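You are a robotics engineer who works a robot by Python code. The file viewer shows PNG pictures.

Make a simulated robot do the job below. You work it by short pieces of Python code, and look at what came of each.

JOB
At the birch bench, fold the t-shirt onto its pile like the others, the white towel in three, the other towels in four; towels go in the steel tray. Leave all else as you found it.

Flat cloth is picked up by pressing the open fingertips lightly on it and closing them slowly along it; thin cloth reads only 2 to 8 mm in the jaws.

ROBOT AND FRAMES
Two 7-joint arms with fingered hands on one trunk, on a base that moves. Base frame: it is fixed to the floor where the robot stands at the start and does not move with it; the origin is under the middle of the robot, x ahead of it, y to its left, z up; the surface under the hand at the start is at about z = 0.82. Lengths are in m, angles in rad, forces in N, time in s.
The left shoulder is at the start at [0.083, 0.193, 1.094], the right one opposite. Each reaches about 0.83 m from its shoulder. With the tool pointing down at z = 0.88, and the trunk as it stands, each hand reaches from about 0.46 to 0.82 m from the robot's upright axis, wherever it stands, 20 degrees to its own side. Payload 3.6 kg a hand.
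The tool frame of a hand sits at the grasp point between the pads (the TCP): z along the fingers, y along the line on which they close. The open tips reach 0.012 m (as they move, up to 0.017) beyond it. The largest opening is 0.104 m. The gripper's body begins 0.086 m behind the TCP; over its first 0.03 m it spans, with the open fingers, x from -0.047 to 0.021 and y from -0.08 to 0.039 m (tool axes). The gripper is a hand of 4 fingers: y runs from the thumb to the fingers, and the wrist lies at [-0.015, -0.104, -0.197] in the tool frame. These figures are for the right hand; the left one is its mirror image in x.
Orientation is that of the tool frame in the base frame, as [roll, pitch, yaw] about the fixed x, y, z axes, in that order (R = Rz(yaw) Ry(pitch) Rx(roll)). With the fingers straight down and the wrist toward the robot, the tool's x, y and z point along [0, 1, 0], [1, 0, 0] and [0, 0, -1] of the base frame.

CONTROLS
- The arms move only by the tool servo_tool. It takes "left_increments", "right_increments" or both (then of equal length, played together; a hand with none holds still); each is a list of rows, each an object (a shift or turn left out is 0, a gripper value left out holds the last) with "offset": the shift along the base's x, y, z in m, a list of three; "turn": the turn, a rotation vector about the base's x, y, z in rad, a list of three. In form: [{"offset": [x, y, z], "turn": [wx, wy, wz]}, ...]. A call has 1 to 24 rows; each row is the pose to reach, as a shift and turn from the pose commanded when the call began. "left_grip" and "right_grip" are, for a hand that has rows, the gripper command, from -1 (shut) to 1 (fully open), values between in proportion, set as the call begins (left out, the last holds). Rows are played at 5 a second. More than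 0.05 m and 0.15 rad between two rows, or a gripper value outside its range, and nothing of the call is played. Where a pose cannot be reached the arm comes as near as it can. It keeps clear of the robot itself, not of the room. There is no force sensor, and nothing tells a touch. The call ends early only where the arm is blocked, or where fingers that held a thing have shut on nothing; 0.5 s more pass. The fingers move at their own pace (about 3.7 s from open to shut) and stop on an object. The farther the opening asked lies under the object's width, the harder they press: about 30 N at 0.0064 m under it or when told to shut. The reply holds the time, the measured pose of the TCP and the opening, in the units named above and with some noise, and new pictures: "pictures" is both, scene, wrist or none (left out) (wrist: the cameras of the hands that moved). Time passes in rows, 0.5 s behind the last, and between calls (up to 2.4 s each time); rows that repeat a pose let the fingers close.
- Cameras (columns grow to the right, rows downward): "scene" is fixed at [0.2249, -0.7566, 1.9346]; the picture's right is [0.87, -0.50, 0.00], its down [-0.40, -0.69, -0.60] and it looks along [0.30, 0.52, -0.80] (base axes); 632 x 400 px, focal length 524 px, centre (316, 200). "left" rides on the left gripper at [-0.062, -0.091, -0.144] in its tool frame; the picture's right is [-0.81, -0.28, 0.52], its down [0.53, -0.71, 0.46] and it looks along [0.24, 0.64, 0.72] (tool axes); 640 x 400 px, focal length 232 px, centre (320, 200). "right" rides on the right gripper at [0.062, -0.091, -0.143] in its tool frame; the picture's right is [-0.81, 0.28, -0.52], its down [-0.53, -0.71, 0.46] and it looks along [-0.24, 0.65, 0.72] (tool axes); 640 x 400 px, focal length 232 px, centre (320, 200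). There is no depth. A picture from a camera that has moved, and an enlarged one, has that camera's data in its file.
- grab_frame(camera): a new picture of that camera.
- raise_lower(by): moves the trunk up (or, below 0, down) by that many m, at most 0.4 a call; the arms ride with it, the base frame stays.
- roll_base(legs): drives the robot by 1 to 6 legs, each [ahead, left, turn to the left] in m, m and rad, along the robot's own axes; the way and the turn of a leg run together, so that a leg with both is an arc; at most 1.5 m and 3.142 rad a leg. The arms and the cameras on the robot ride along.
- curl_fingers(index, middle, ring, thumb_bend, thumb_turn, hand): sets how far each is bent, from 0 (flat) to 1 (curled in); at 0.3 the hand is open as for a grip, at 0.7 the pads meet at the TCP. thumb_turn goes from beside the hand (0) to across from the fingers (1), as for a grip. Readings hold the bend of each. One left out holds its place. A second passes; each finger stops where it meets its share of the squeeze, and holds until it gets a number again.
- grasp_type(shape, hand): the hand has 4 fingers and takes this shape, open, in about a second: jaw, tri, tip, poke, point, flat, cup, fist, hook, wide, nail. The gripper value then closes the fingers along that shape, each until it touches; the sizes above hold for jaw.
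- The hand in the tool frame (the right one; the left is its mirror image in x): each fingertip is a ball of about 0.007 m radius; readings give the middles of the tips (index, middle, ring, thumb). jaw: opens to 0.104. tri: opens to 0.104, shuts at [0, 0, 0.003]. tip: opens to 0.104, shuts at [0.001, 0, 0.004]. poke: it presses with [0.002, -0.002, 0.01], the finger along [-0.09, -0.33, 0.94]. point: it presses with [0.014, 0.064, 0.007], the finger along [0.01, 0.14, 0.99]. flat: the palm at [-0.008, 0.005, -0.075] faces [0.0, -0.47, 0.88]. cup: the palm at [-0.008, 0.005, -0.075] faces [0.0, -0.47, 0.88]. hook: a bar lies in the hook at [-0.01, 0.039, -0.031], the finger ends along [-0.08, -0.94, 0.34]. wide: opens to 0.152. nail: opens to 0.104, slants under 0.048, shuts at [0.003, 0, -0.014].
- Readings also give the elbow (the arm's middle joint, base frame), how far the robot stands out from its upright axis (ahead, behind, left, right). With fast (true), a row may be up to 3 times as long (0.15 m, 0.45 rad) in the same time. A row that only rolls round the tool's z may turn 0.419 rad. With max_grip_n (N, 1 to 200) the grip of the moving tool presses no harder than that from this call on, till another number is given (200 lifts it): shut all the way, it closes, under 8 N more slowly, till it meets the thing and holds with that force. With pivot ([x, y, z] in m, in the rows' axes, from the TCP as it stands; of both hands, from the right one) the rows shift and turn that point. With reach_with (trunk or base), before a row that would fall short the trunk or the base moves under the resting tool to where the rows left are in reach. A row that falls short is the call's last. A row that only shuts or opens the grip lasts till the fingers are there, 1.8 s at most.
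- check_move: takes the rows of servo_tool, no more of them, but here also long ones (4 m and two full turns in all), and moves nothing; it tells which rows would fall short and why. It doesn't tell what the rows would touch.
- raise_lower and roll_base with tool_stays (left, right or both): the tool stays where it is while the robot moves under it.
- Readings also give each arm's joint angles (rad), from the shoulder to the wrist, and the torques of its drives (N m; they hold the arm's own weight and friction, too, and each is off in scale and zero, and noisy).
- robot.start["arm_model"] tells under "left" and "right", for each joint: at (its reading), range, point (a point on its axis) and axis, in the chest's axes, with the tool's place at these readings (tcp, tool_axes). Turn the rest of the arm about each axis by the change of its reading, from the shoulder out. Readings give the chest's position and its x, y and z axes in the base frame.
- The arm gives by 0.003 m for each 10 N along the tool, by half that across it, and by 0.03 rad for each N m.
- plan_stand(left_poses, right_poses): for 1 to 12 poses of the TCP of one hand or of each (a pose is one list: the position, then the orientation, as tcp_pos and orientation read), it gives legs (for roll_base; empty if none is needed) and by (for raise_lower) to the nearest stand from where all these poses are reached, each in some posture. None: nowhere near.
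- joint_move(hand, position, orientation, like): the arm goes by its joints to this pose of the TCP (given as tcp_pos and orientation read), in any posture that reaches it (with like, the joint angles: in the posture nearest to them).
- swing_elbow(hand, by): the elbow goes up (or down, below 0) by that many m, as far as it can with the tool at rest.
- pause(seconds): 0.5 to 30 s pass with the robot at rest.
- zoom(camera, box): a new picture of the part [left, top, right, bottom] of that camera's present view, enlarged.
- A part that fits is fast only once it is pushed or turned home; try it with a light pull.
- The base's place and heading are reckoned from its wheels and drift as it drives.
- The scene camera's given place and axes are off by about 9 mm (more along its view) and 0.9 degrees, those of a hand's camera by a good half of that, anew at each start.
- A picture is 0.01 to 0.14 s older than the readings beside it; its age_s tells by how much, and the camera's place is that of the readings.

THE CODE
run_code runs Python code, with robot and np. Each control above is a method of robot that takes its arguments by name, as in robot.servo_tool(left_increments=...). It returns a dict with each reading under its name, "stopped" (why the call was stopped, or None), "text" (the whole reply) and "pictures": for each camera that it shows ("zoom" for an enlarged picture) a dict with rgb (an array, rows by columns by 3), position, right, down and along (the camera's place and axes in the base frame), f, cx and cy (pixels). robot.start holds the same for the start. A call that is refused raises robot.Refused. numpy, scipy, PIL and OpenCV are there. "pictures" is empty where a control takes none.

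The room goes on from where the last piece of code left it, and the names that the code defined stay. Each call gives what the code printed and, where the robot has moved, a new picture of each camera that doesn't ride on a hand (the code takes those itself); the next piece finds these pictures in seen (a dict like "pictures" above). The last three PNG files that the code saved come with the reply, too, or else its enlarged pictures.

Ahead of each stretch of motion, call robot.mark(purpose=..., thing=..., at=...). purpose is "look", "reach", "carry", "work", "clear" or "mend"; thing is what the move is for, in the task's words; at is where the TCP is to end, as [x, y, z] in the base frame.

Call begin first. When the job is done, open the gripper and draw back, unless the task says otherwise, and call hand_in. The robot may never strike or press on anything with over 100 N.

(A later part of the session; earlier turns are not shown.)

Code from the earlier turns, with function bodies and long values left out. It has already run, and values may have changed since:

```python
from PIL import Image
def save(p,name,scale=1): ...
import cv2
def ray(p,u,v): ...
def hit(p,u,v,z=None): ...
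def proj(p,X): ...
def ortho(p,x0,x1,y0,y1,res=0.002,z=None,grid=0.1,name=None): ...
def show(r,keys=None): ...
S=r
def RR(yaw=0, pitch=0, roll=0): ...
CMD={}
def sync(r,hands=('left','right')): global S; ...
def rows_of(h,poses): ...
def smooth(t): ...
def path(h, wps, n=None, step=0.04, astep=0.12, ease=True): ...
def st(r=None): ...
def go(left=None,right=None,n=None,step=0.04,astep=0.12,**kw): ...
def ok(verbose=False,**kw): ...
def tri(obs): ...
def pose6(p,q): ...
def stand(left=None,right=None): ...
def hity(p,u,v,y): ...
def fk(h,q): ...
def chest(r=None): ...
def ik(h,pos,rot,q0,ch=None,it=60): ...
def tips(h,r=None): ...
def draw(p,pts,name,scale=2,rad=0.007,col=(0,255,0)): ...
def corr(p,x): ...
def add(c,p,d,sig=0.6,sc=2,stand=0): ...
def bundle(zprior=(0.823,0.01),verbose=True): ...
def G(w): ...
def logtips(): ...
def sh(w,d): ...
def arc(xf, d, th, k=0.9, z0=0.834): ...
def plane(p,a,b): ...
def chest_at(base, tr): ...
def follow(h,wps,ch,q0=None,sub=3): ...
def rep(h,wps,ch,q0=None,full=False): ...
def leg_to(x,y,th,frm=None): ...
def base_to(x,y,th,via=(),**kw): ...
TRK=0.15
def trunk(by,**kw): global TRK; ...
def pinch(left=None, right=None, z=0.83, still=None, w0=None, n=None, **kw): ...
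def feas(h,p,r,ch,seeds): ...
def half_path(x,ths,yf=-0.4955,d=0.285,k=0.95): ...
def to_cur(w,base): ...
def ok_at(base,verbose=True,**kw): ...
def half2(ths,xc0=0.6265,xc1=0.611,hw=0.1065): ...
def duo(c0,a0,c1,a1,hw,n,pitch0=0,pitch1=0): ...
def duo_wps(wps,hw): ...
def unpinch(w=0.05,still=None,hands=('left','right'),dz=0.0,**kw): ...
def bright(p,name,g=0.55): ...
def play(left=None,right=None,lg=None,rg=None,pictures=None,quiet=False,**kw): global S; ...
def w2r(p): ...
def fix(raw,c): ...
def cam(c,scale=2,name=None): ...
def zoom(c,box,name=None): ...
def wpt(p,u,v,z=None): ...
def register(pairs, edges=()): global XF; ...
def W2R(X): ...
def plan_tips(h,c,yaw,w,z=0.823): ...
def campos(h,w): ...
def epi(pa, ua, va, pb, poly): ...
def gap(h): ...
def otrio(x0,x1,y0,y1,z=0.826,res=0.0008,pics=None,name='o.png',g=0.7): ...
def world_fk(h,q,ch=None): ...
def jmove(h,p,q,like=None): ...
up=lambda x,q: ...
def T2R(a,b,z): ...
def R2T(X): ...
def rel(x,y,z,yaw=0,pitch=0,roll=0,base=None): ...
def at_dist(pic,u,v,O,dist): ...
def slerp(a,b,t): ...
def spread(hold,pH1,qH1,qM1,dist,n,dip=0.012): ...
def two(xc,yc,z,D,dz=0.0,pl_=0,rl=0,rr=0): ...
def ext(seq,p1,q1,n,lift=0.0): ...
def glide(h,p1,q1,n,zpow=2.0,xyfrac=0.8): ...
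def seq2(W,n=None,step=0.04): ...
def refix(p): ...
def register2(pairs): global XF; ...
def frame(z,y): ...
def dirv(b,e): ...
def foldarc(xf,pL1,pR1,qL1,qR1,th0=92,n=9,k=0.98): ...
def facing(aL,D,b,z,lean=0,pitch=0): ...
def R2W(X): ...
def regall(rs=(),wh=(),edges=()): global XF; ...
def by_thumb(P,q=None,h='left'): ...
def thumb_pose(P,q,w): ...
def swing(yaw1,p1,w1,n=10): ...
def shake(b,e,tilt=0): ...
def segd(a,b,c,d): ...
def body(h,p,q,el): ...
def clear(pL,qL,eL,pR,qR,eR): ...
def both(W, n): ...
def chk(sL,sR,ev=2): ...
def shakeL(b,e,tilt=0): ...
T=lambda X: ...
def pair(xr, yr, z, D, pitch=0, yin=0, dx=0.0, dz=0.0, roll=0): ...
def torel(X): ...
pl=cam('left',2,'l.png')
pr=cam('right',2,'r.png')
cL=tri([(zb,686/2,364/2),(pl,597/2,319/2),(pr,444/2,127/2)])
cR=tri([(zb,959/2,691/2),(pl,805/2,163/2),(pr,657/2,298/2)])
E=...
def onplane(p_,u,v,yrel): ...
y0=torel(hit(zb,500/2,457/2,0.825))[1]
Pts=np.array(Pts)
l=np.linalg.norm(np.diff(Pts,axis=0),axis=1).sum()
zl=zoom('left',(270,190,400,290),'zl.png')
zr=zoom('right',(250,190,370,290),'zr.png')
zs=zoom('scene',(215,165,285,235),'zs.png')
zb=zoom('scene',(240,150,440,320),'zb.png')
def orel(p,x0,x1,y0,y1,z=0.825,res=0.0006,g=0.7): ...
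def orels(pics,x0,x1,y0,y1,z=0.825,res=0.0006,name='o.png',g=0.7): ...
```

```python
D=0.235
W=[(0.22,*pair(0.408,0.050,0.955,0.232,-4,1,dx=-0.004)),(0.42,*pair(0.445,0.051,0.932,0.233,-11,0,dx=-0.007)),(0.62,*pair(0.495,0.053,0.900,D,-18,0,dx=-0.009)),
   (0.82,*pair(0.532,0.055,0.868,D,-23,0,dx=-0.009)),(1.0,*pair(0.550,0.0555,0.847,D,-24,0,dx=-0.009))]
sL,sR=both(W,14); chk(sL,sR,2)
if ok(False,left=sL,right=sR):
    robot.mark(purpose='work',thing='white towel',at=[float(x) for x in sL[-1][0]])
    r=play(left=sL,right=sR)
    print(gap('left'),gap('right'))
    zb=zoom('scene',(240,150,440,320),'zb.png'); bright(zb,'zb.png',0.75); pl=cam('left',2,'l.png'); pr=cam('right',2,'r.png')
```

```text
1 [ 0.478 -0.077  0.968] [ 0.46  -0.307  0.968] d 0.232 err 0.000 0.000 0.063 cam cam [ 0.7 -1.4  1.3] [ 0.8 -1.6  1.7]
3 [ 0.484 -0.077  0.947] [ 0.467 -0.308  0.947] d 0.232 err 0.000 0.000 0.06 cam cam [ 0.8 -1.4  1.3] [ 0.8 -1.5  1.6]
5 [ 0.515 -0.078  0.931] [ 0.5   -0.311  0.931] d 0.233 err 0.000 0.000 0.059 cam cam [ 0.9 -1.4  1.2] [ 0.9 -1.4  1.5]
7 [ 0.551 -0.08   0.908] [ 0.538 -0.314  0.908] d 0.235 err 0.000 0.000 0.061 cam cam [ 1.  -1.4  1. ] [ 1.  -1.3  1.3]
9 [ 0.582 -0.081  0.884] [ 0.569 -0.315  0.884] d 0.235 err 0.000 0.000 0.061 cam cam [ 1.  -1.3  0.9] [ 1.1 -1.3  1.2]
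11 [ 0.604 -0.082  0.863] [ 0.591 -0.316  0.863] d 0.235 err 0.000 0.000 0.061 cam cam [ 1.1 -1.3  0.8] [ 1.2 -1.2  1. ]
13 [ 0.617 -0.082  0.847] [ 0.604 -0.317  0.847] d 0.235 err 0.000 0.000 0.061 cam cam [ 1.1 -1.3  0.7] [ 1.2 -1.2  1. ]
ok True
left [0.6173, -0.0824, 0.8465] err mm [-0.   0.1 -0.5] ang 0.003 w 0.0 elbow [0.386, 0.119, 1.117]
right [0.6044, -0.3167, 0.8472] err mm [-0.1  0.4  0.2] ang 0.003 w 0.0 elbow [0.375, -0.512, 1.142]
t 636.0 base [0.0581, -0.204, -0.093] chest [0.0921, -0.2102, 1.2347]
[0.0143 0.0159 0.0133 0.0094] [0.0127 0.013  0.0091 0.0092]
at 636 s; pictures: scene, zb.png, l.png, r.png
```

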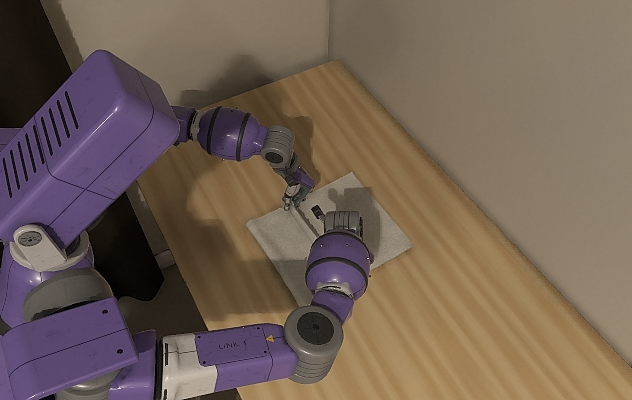

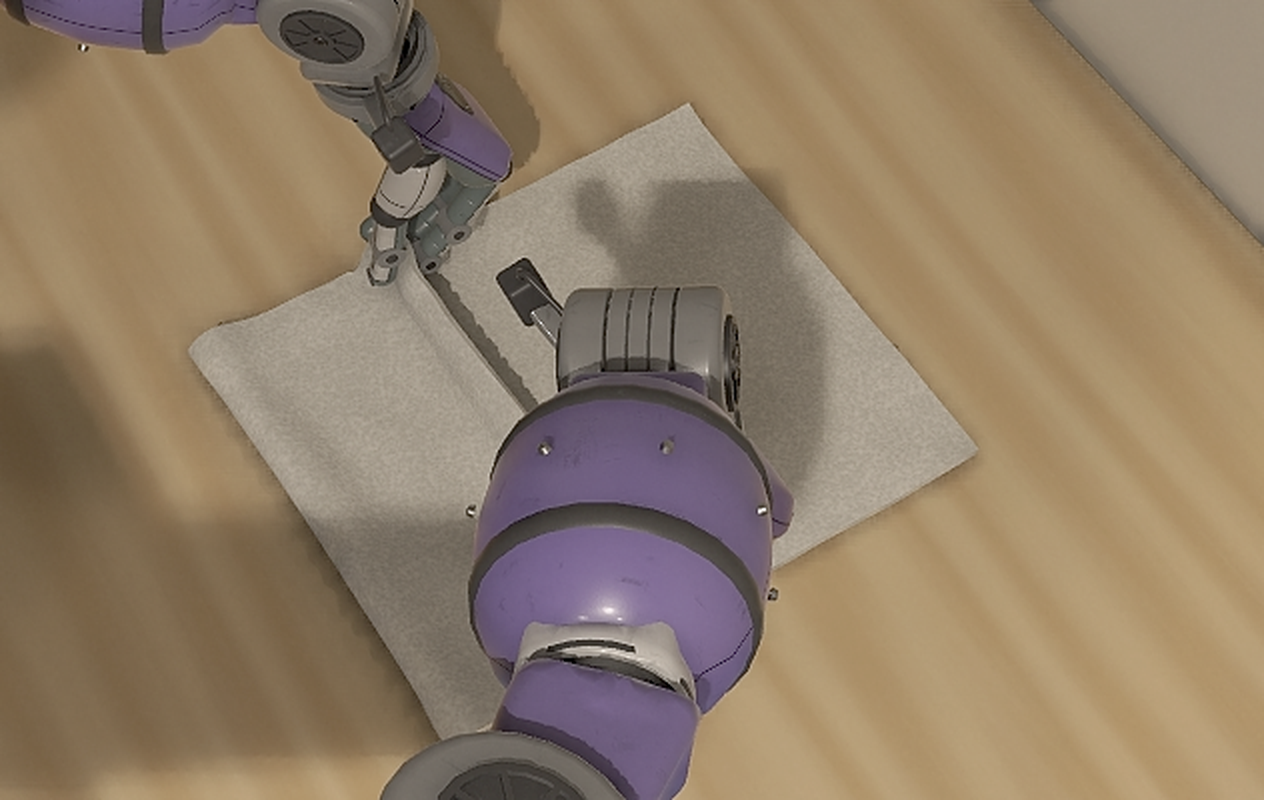

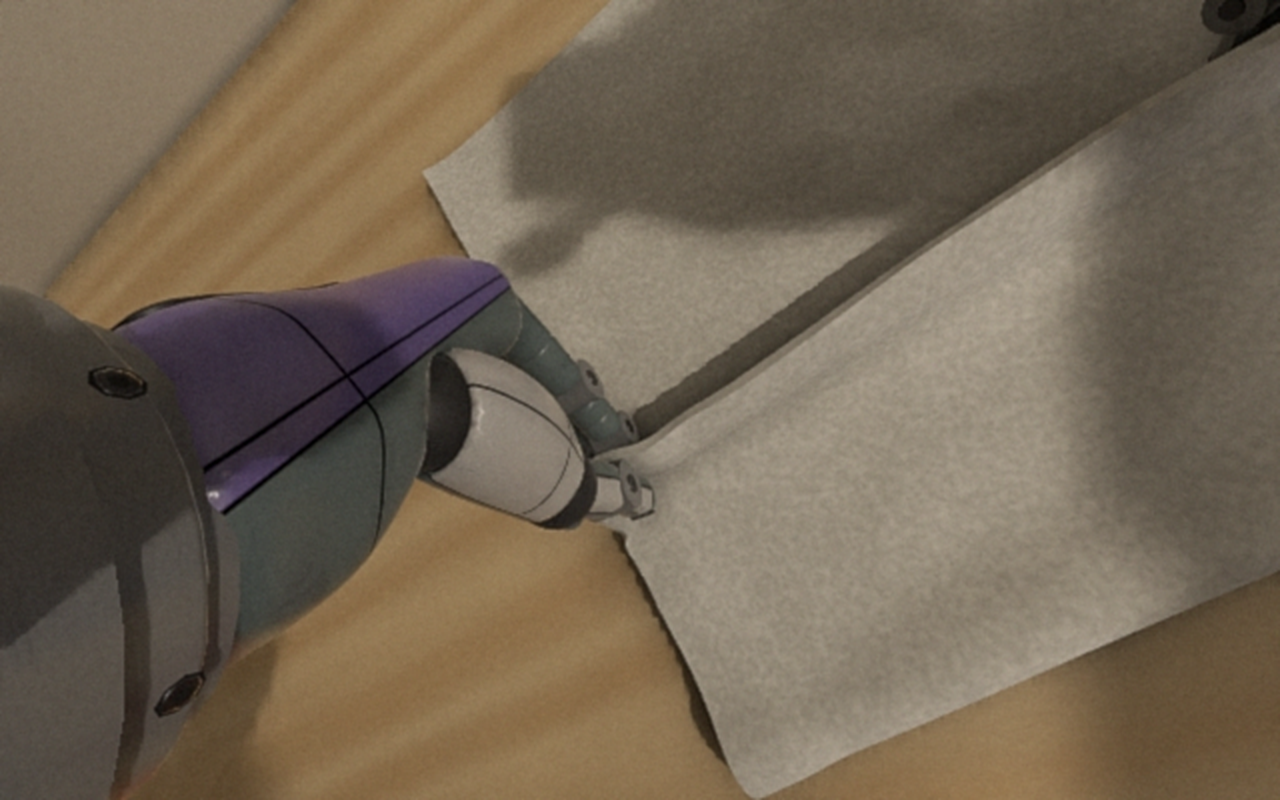

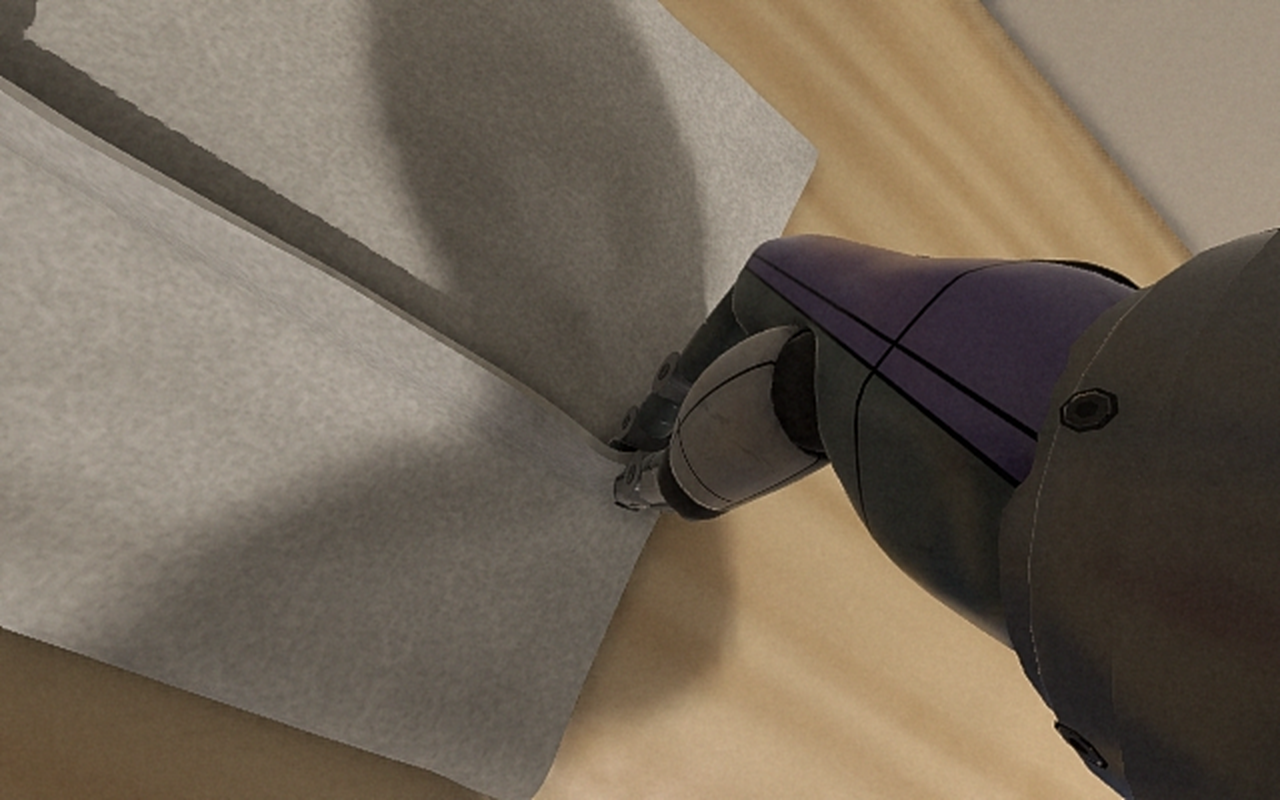

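```python
orels([zb,pl,pr],0.40,0.80,-0.13,0.25,z=0.830)
```

```text
at 636 s; pictures: o.png
```

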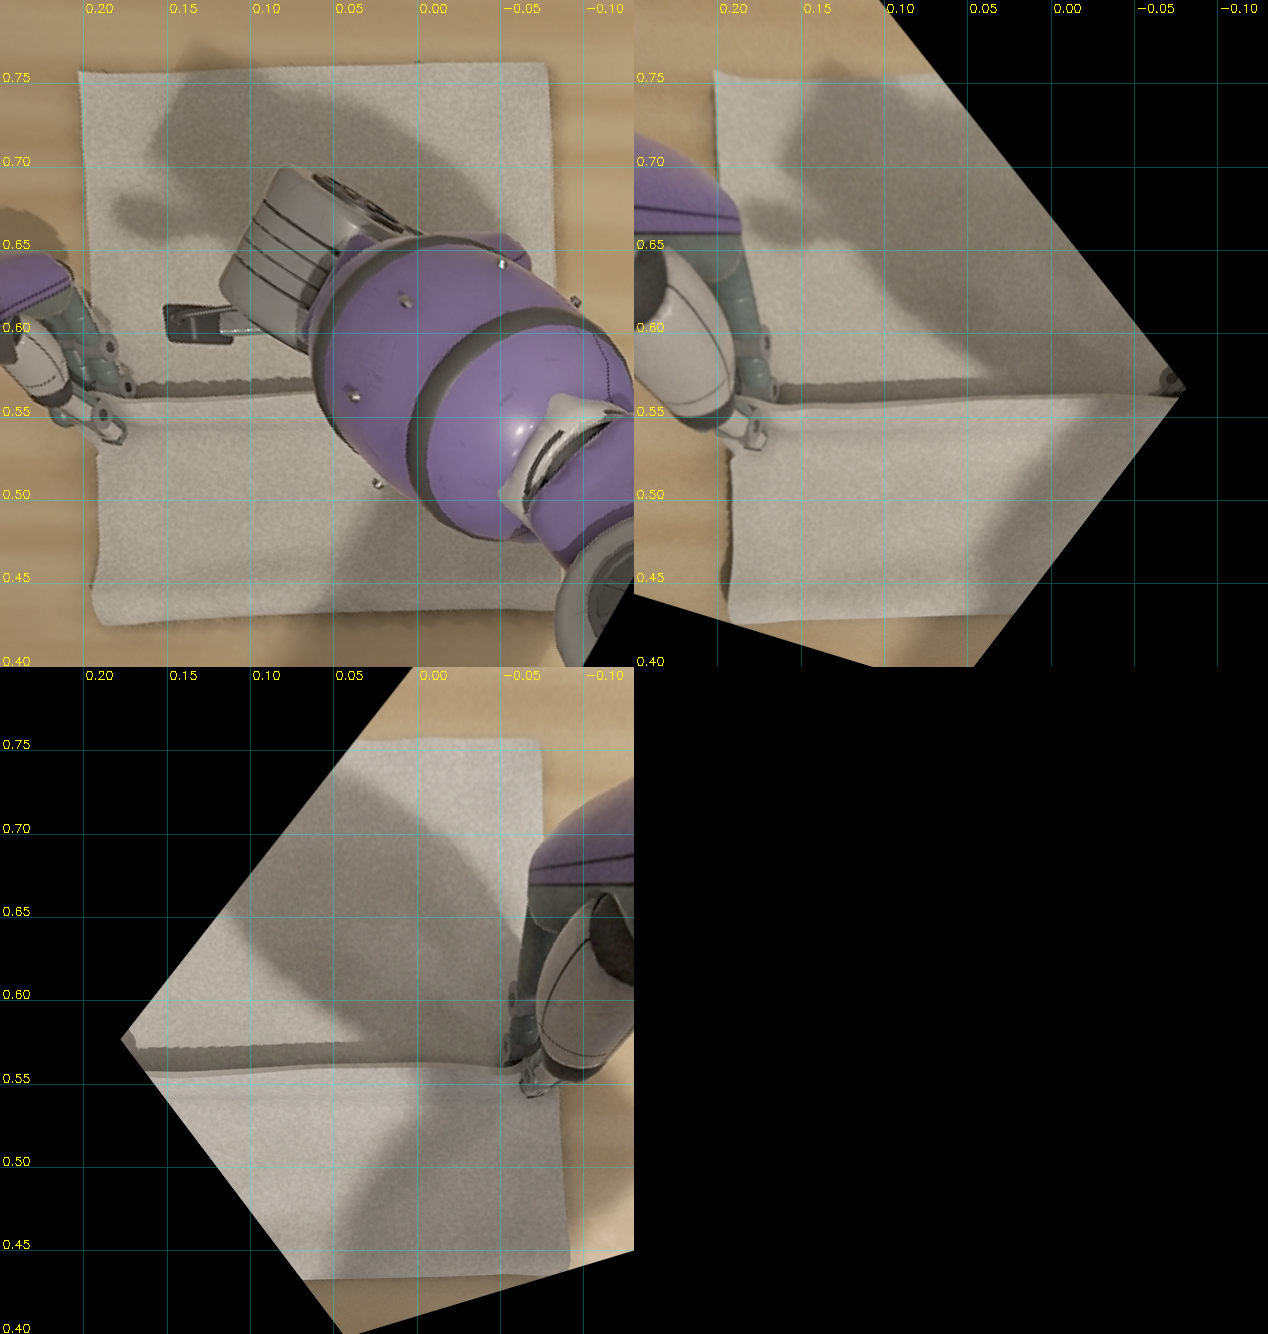

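```python
YW=2.2
def pairy(xr,yr,z,D,pitch=0,yaw=YW):
    s,c=np.sin(np.radians(yaw)),np.cos(np.radians(yaw))
    return rel(xr-s*D/2,yr+c*D/2,z,yaw,pitch),rel(xr+s*D/2,yr-c*D/2,z,yaw,pitch)
W=[(1.0,*pairy(0.558,0.0560,0.8455,0.235,-24,2.2))]
sL,sR=both(W,2); r=play(left=sL,right=sR,quiet=True)
W=[(0.25,*pairy(0.564,0.056,0.8465,0.235,-18)),(0.5,*pairy(0.580,0.0565,0.850,0.235,-8)),(0.68,*pairy(0.60,0.057,0.872,0.235,-4)),(0.86,*pairy(0.68,0.061,0.872,0.235,0)),(1.0,*pairy(0.726,0.063,0.848,0.235,2))]
sL,sR=both(W,18); print(ok(True,left=sL,right=sR))
robot.mark(purpose='reach',thing='white towel',at=[float(x) for x in sL[-1][0]])
r=play(left=sL,right=sR,lg=G(0.042),rg=G(0.042))
zb=zoom('scene',(240,150,440,320),'zb.png'); bright(zb,'zb.png',0.75); pl=cam('left',2,'l.png'); pr=cam('right',2,'r.png')
print(torel(tips('left')).round(4),torel(tips('right')).round(4))
```

```text
right hand would fall short: row 18 (row 18: the arm is stretched; short by 0.007 m and 0.0 rad; the last pose is in reach with the trunk moved by -0.15 m; with reach_with the robot looks for a place from which the rows are in reach)
False
left [0.7932, -0.0917, 0.8481] err mm [-0.  -0.3  0.1] ang 0.005 w 0.0425 elbow [0.418, 0.019, 1.115]
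right [0.7741, -0.3258, 0.8527] err mm [-6.3  0.2  4.7] ang 0.011 w 0.0425 elbow [0.391, -0.377, 1.132]
t 640.9 base [0.0581, -0.204, -0.093] chest [0.0921, -0.2103, 1.234]
[[0.7499 0.1745 0.8456]
 [0.7494 0.1923 0.8454]
 [0.7495 0.2079 0.849 ]
 [0.6928 0.1788 0.844 ]] [[ 0.7521 -0.0473  0.85  ]
 [ 0.7523 -0.0647  0.8497]
 [ 0.754  -0.0815  0.8525]
 [ 0.6953 -0.056   0.8496]]
at 641 s; pictures: scene, zb.png, l.png, r.png
```

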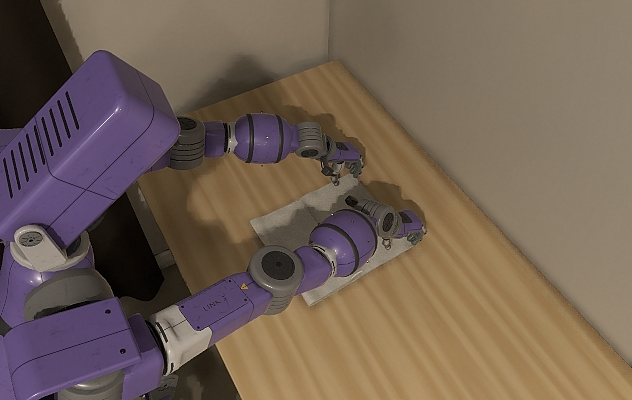

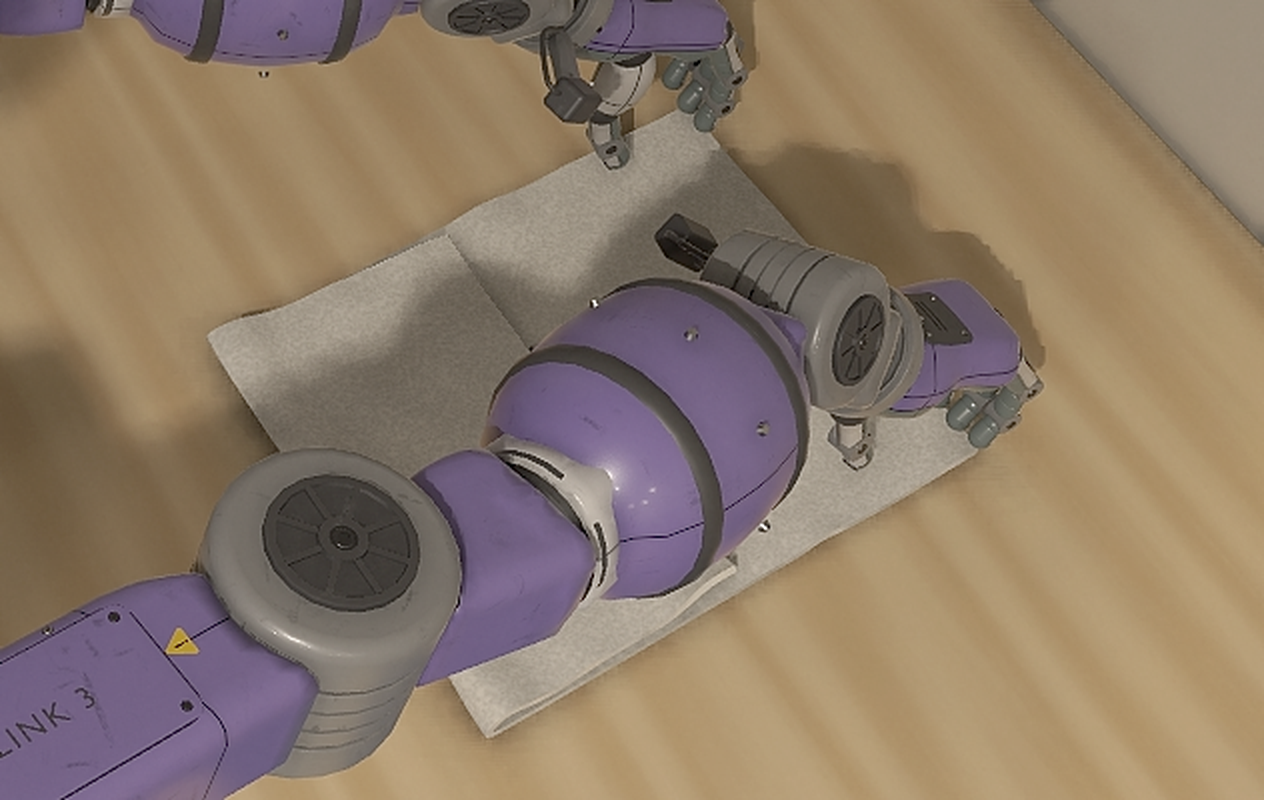

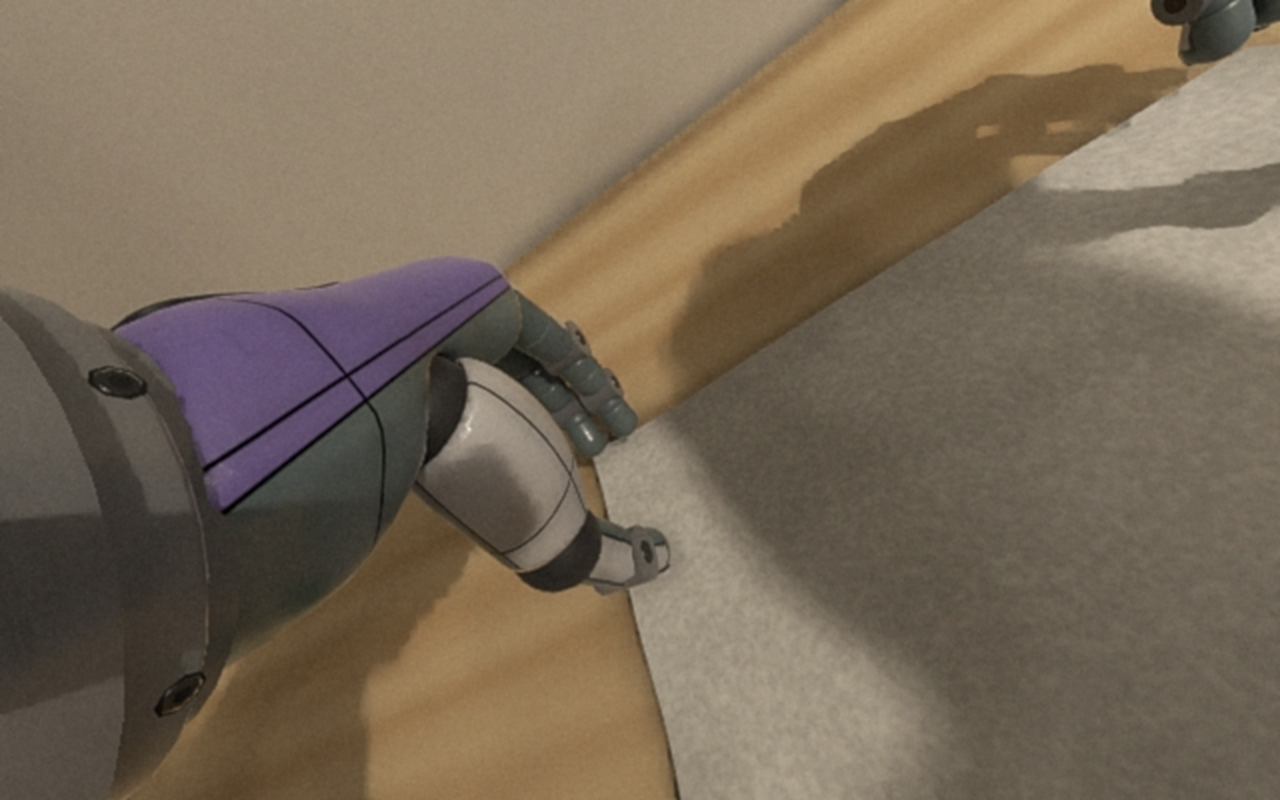

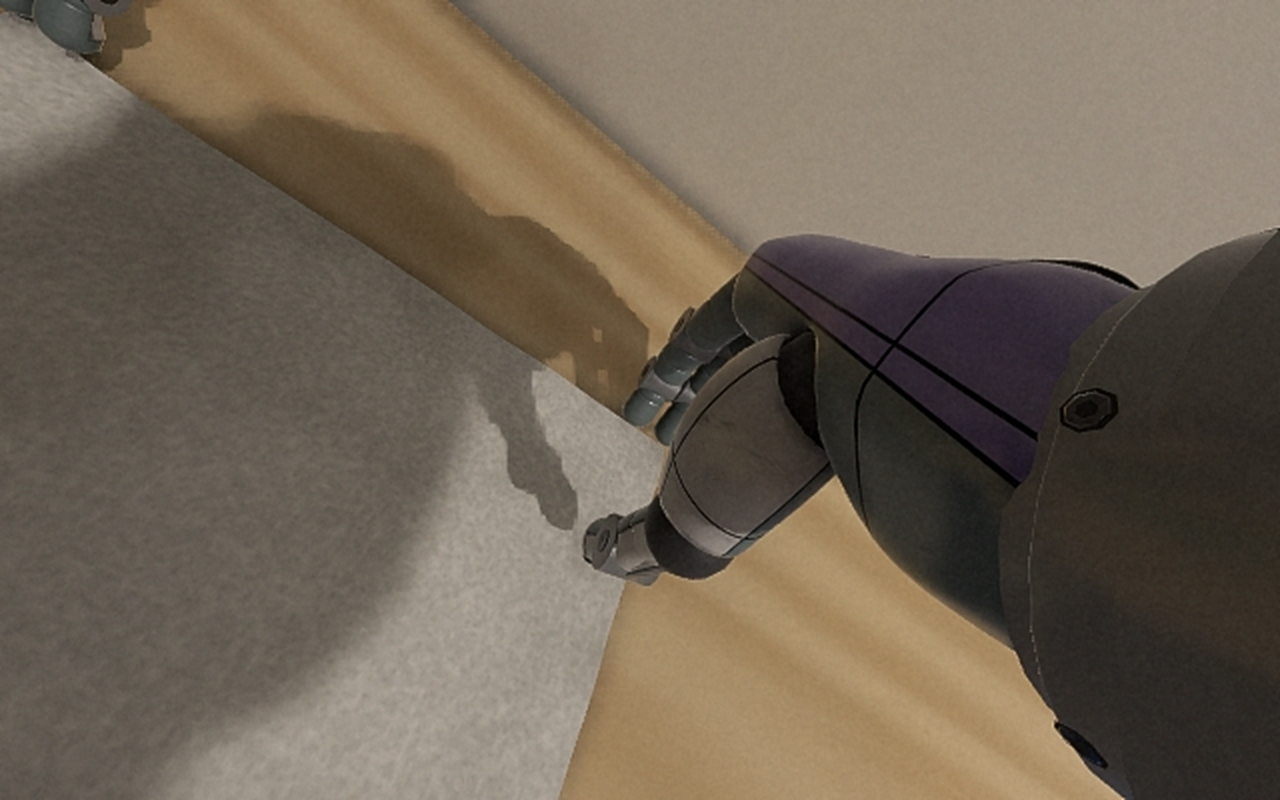

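```python
orels([zb,pl,pr],0.40,0.80,-0.13,0.25,z=0.826)
print(S['left_joint angles'],S['right_joint angles'],TRK)
base=S['robot x, y, heading']
for tr in (0.127,0.07,0.03,0.0,-0.04):
    ch=chest_at(base,tr); out=[]
    for i,h in enumerate(('left','right')):
        wp=[pairy(x,0.06,z,0.235,p_)[i] for x,z,p_ in((0.70,0.86,2),(0.728,0.829,2),(0.69,0.89,5),(0.6,0.94,12),(0.5,0.89,22),(0.45,0.85,24),(0.44,0.83,1))]
        o=follow(h,wp,ch,None); out.append([('%.3f/%.2f'%(e,q[3])) for e,q,_ in o])
    print(tr,np.round(torel(ch[0]),3) if len(ch)==2 else '',out)
```

```text
[1.571, 0.3, -1.319, 0.642, 0.902, -0.731, 0.545] [1.651, -0.079, -1.52, 0.257, 1.1, -0.667, 0.496] 0.127
0.127 [ 0.036 -0.     1.231] [['0.000/0.99', '0.000/0.58', '0.000/1.19', '0.000/1.83', '0.000/2.18', '0.000/2.22', '0.000/2.15'], ['0.000/0.78', '0.018/0.37', '0.000/1.03', '0.000/1.71', '0.000/2.07', '0.000/2.12', '0.000/2.04']]
0.07 [0.055 0.    1.173] [['0.000/1.23', '0.000/0.97', '0.000/1.39', '0.000/1.96', '0.000/2.36', '0.000/2.43', '0.000/2.34'], ['0.000/1.07', '0.000/0.76', '0.000/1.24', '0.000/1.84', '0.000/2.24', '0.000/2.32', '0.000/2.22']]
0.03 [0.062 0.    1.133] [['0.000/1.32', '0.000/1.10', '0.000/1.45', '0.000/2.00', '0.000/2.44', '0.008/2.51', '0.003/2.42'], ['0.000/1.17', '0.000/0.91', '0.000/1.32', '0.000/1.89', '0.000/2.32', '0.000/2.42', '0.000/2.30']]
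0.0 [0.064 0.    1.105] [['0.000/1.35', '0.000/1.15', '0.000/1.48', '0.000/2.01', '0.000/2.48', '0.025/2.51', '0.017/2.46'], ['0.000/1.20', '0.000/0.97', '0.000/1.34', '0.000/1.89', '0.000/2.36', '0.000/2.48', '0.000/2.34']]
-0.04 [ 0.063 -0.     1.067] [['0.000/1.36', '0.000/1.17', '0.000/1.47', '0.000/1.99', '0.000/2.50', '0.039/2.51', '0.027/2.49'], ['0.000/1.21', '0.000/0.99', '0.000/1.33', '0.000/1.87', '0.000/2.37', '0.002/2.51', '0.000/2.36']]
at 641 s; pictures: o.png
```

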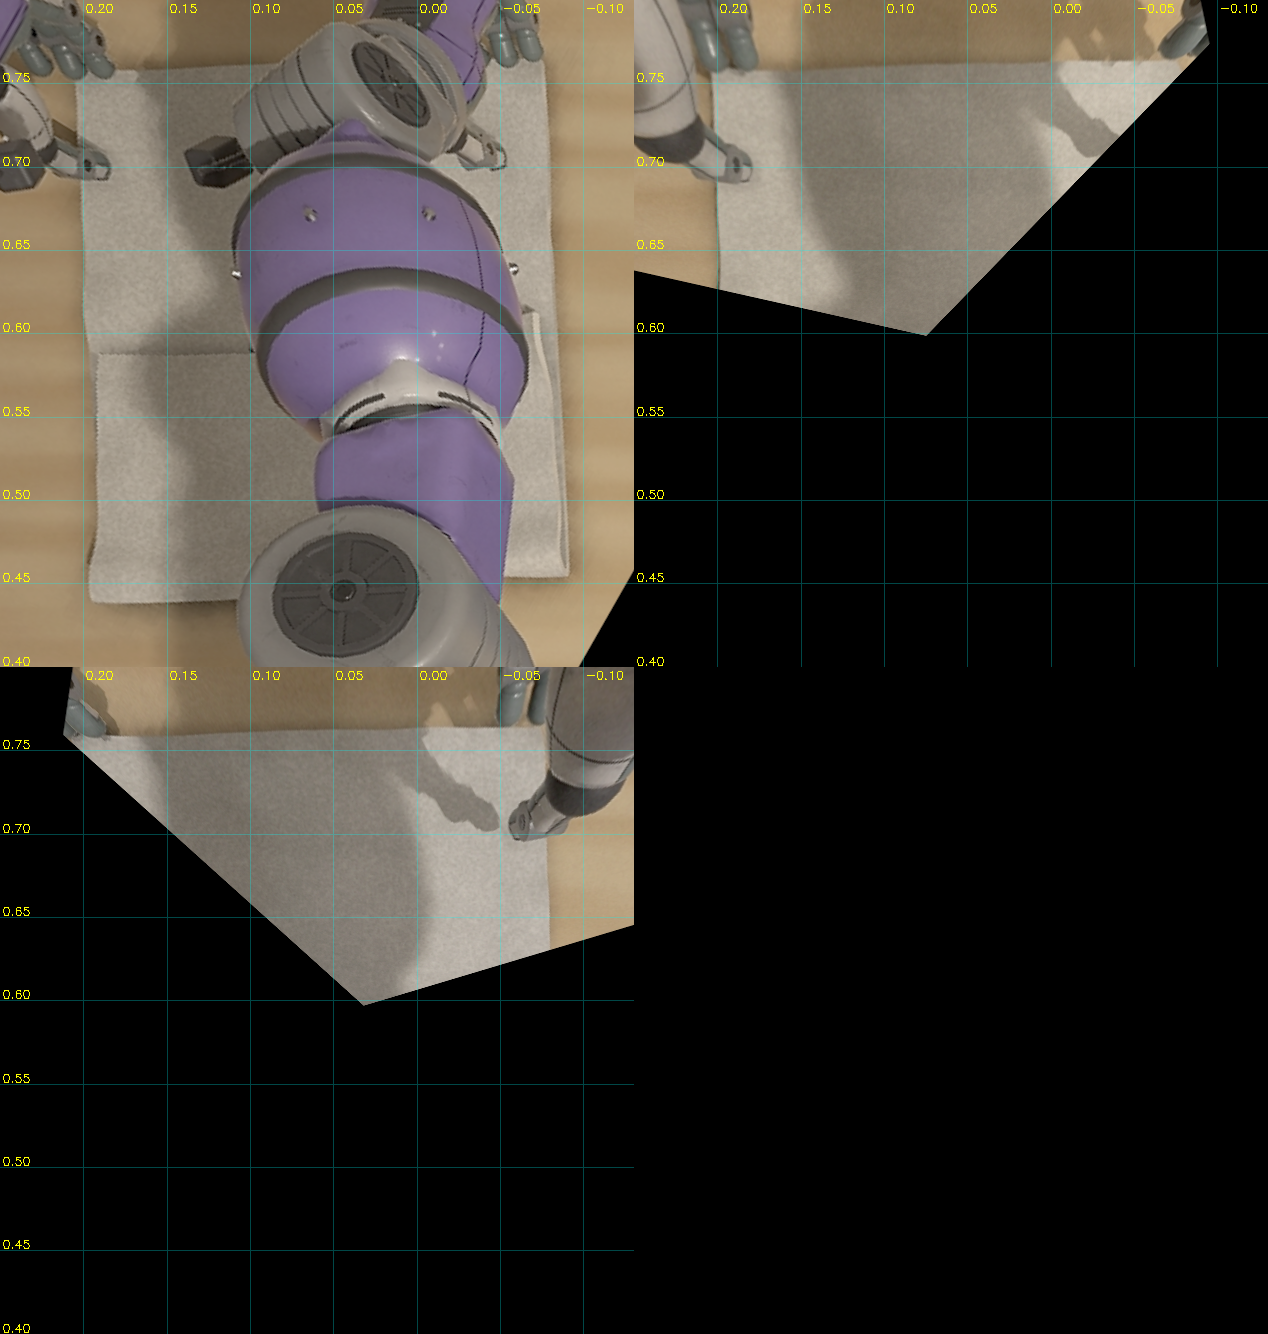

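```python
robot.mark(purpose='reach',thing='white towel',at=[float(x) for x in pairy(0.726,0.063,0.829,0.235,2)[0][0]])
r=trunk(-0.06,tool_stays='both')
PL,PR=pairy(0.7265,0.063,0.829,0.235,2)
sL=glide('left',PL[0],PL[1],3,1.0,0.67); sR=glide('right',PR[0],PR[1],3,1.0,0.67)
def closing(h,w0,z,p0,p1,still='thumb',n=None,yaw=YW,start=None):
    p,q=start or CMD[h]; yv=q.apply([0,1,0]); yv[2]=0; yv/=np.linalg.norm(yv); s={'thumb':-1,'fingers':1,None:0}[still]
    n=n or int(np.ceil(w0/0.0056))+3; out=[]
    for k in range(n):
        t=min(1,0.0056*(k+1)/w0)
        out.append((np.r_[(p+yv*s*min(w0/2-0.003,0.0028*(k+1)))[:2],z],rel(0,0,0,yaw,p0+(p1-p0)*t)[1]))
    return out
cL=closing('left',0.042,0.829,2,1,start=PL); cR=closing('right',0.042,0.829,2,1,start=PR)
good=ok(True,left=sL+cL,right=sR+cR); print(good)
if good:
    r=play(left=sL,right=sR)
    print(torel(tips('left')).round(4),torel(tips('right')).round(4))
```

```text
left [0.7936, -0.091, 0.8488] err mm [0. 0. 0.] ang 0.000 w 0.0425 elbow [0.431, 0.068, 1.074]
right [0.775, -0.3256, 0.8526] err mm [0. 0. 0.] ang 0.000 w 0.0425 elbow [0.411, -0.463, 1.102]
t 642.5 base [0.0581, -0.204, -0.093] chest [0.1089, -0.2117, 1.1728]
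trunk 0.07
True
left [0.7934, -0.0912, 0.8343] err mm [-0.3  0.2  5.3] ang 0.005 w 0.0432 elbow [0.43, 0.0619, 1.067]
right [0.78, -0.3252, 0.8346] err mm [-0.9  0.9  5.6] ang 0.007 w 0.0425 elbow [0.411, -0.447, 1.091]
t 643.5 base [0.058, -0.204, -0.093] chest [0.1071, -0.2117, 1.1731]
[[0.7502 0.175  0.8319]
 [0.7497 0.1928 0.8317]
 [0.7498 0.2084 0.8354]
 [0.6931 0.1794 0.83  ]] [[ 0.7581 -0.0463  0.8322]
 [ 0.7582 -0.0637  0.8318]
 [ 0.7598 -0.0805  0.8344]
 [ 0.7012 -0.0546  0.8312]]
at 643 s; pictures: scene
```

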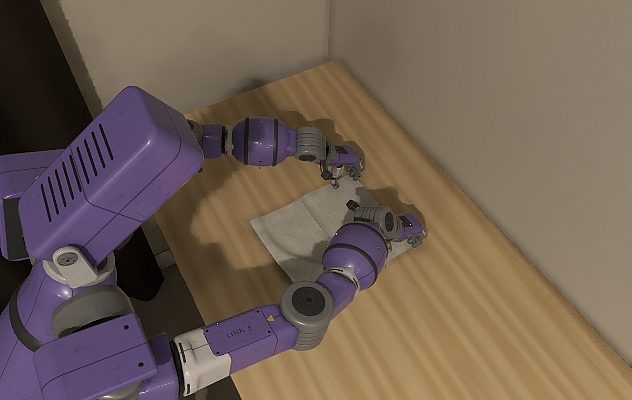

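```python
cL=closing('left',0.042,0.8305,1.5,0.8,start=PL); cR=closing('right',0.042,0.8305,1.8,1,start=PR)
r=play(left=cL,right=cR,lg=-1,rg=-1,max_grip_n=15)
print(gap('left'),gap('right'),torel(CMD['left'][0]),torel(CMD['right'][0]))
zl=zoom('left',(250,170,410,310),'zl.png'); zr=zoom('right',(230,170,390,310),'zr.png'); zs=zoom('scene',(300,150,450,270),'zs.png'); bright(zs,'zs.png',0.7); bright(zl,'zl.png',0.6); bright(zr,'zr.png',0.6)
```

```text
left [0.7758, -0.0903, 0.8343] err mm [0.  0.1 3.8] ang 0.008 w 0.0 elbow [0.424, 0.079, 1.0651]
right [0.763, -0.3243, 0.8346] err mm [0.1 0.8 4.1] ang 0.012 w 0.0 elbow [0.407, -0.471, 1.091]
t 646.2 base [0.0581, -0.204, -0.093] chest [0.1077, -0.2118, 1.1729]
[0.0166 0.018  0.0135 0.0152] [0.0171 0.0182 0.0123 0.0145] [0.7040027  0.17972241 0.8305    ] [ 0.71302384 -0.05510437  0.8305    ]
at 646 s; pictures: scene, zs.png, zl.png, zr.png
```

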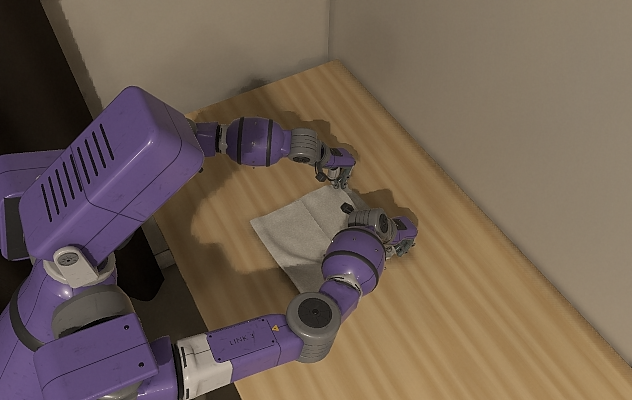

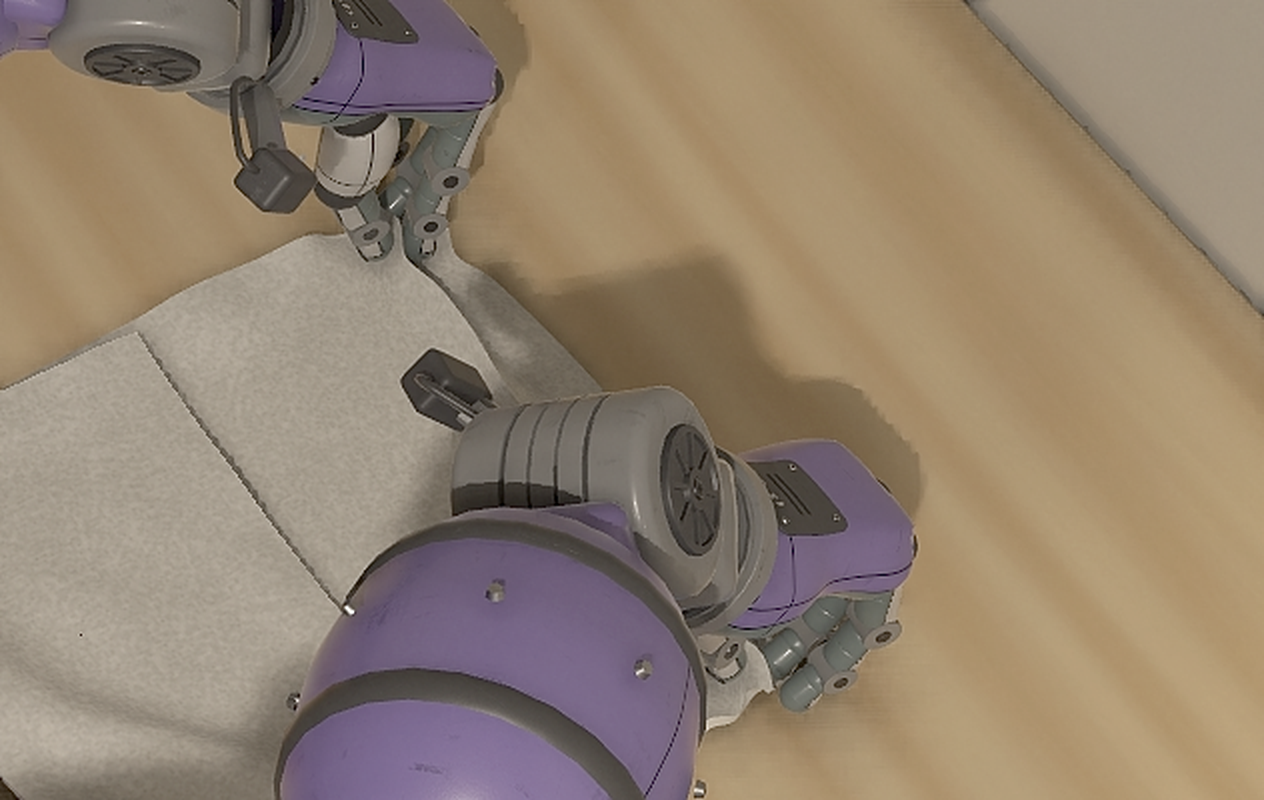

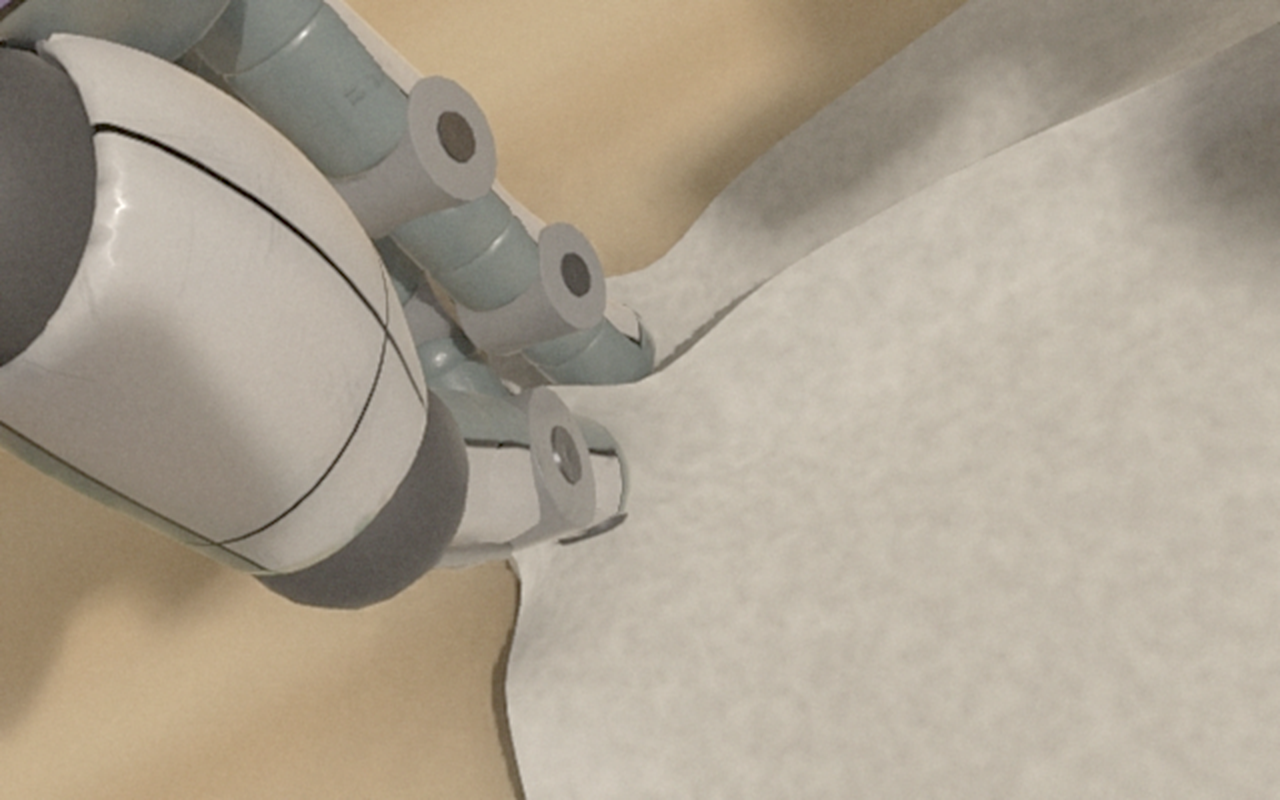

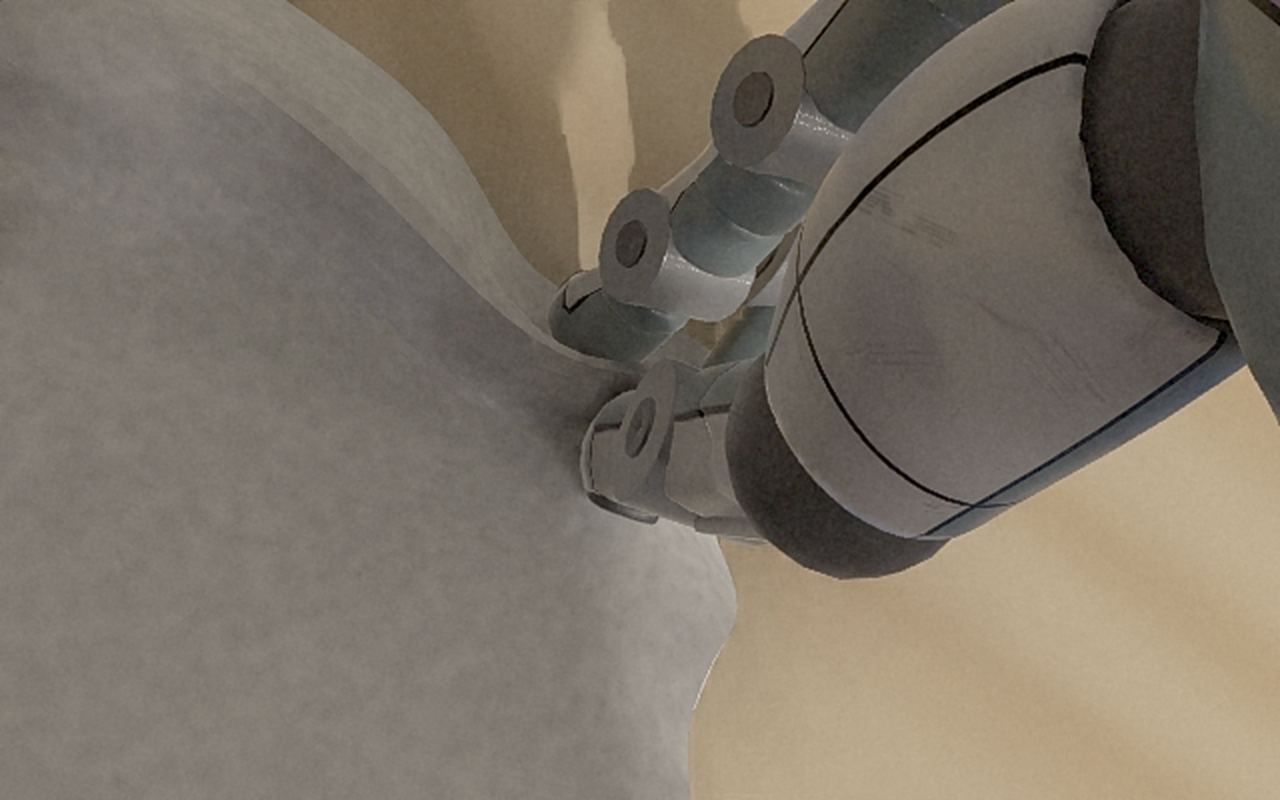

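```python
zs=zoom('scene',(240,165,400,305),'zs.png'); bright(zs,'zs.png',0.8); orels([zs],0.40,0.80,-0.13,0.25,z=0.828,res=0.0005)
pl=cam('left',2,'l.png')
```

```text
at 646 s; pictures: zs.png, o.png, l.png
```

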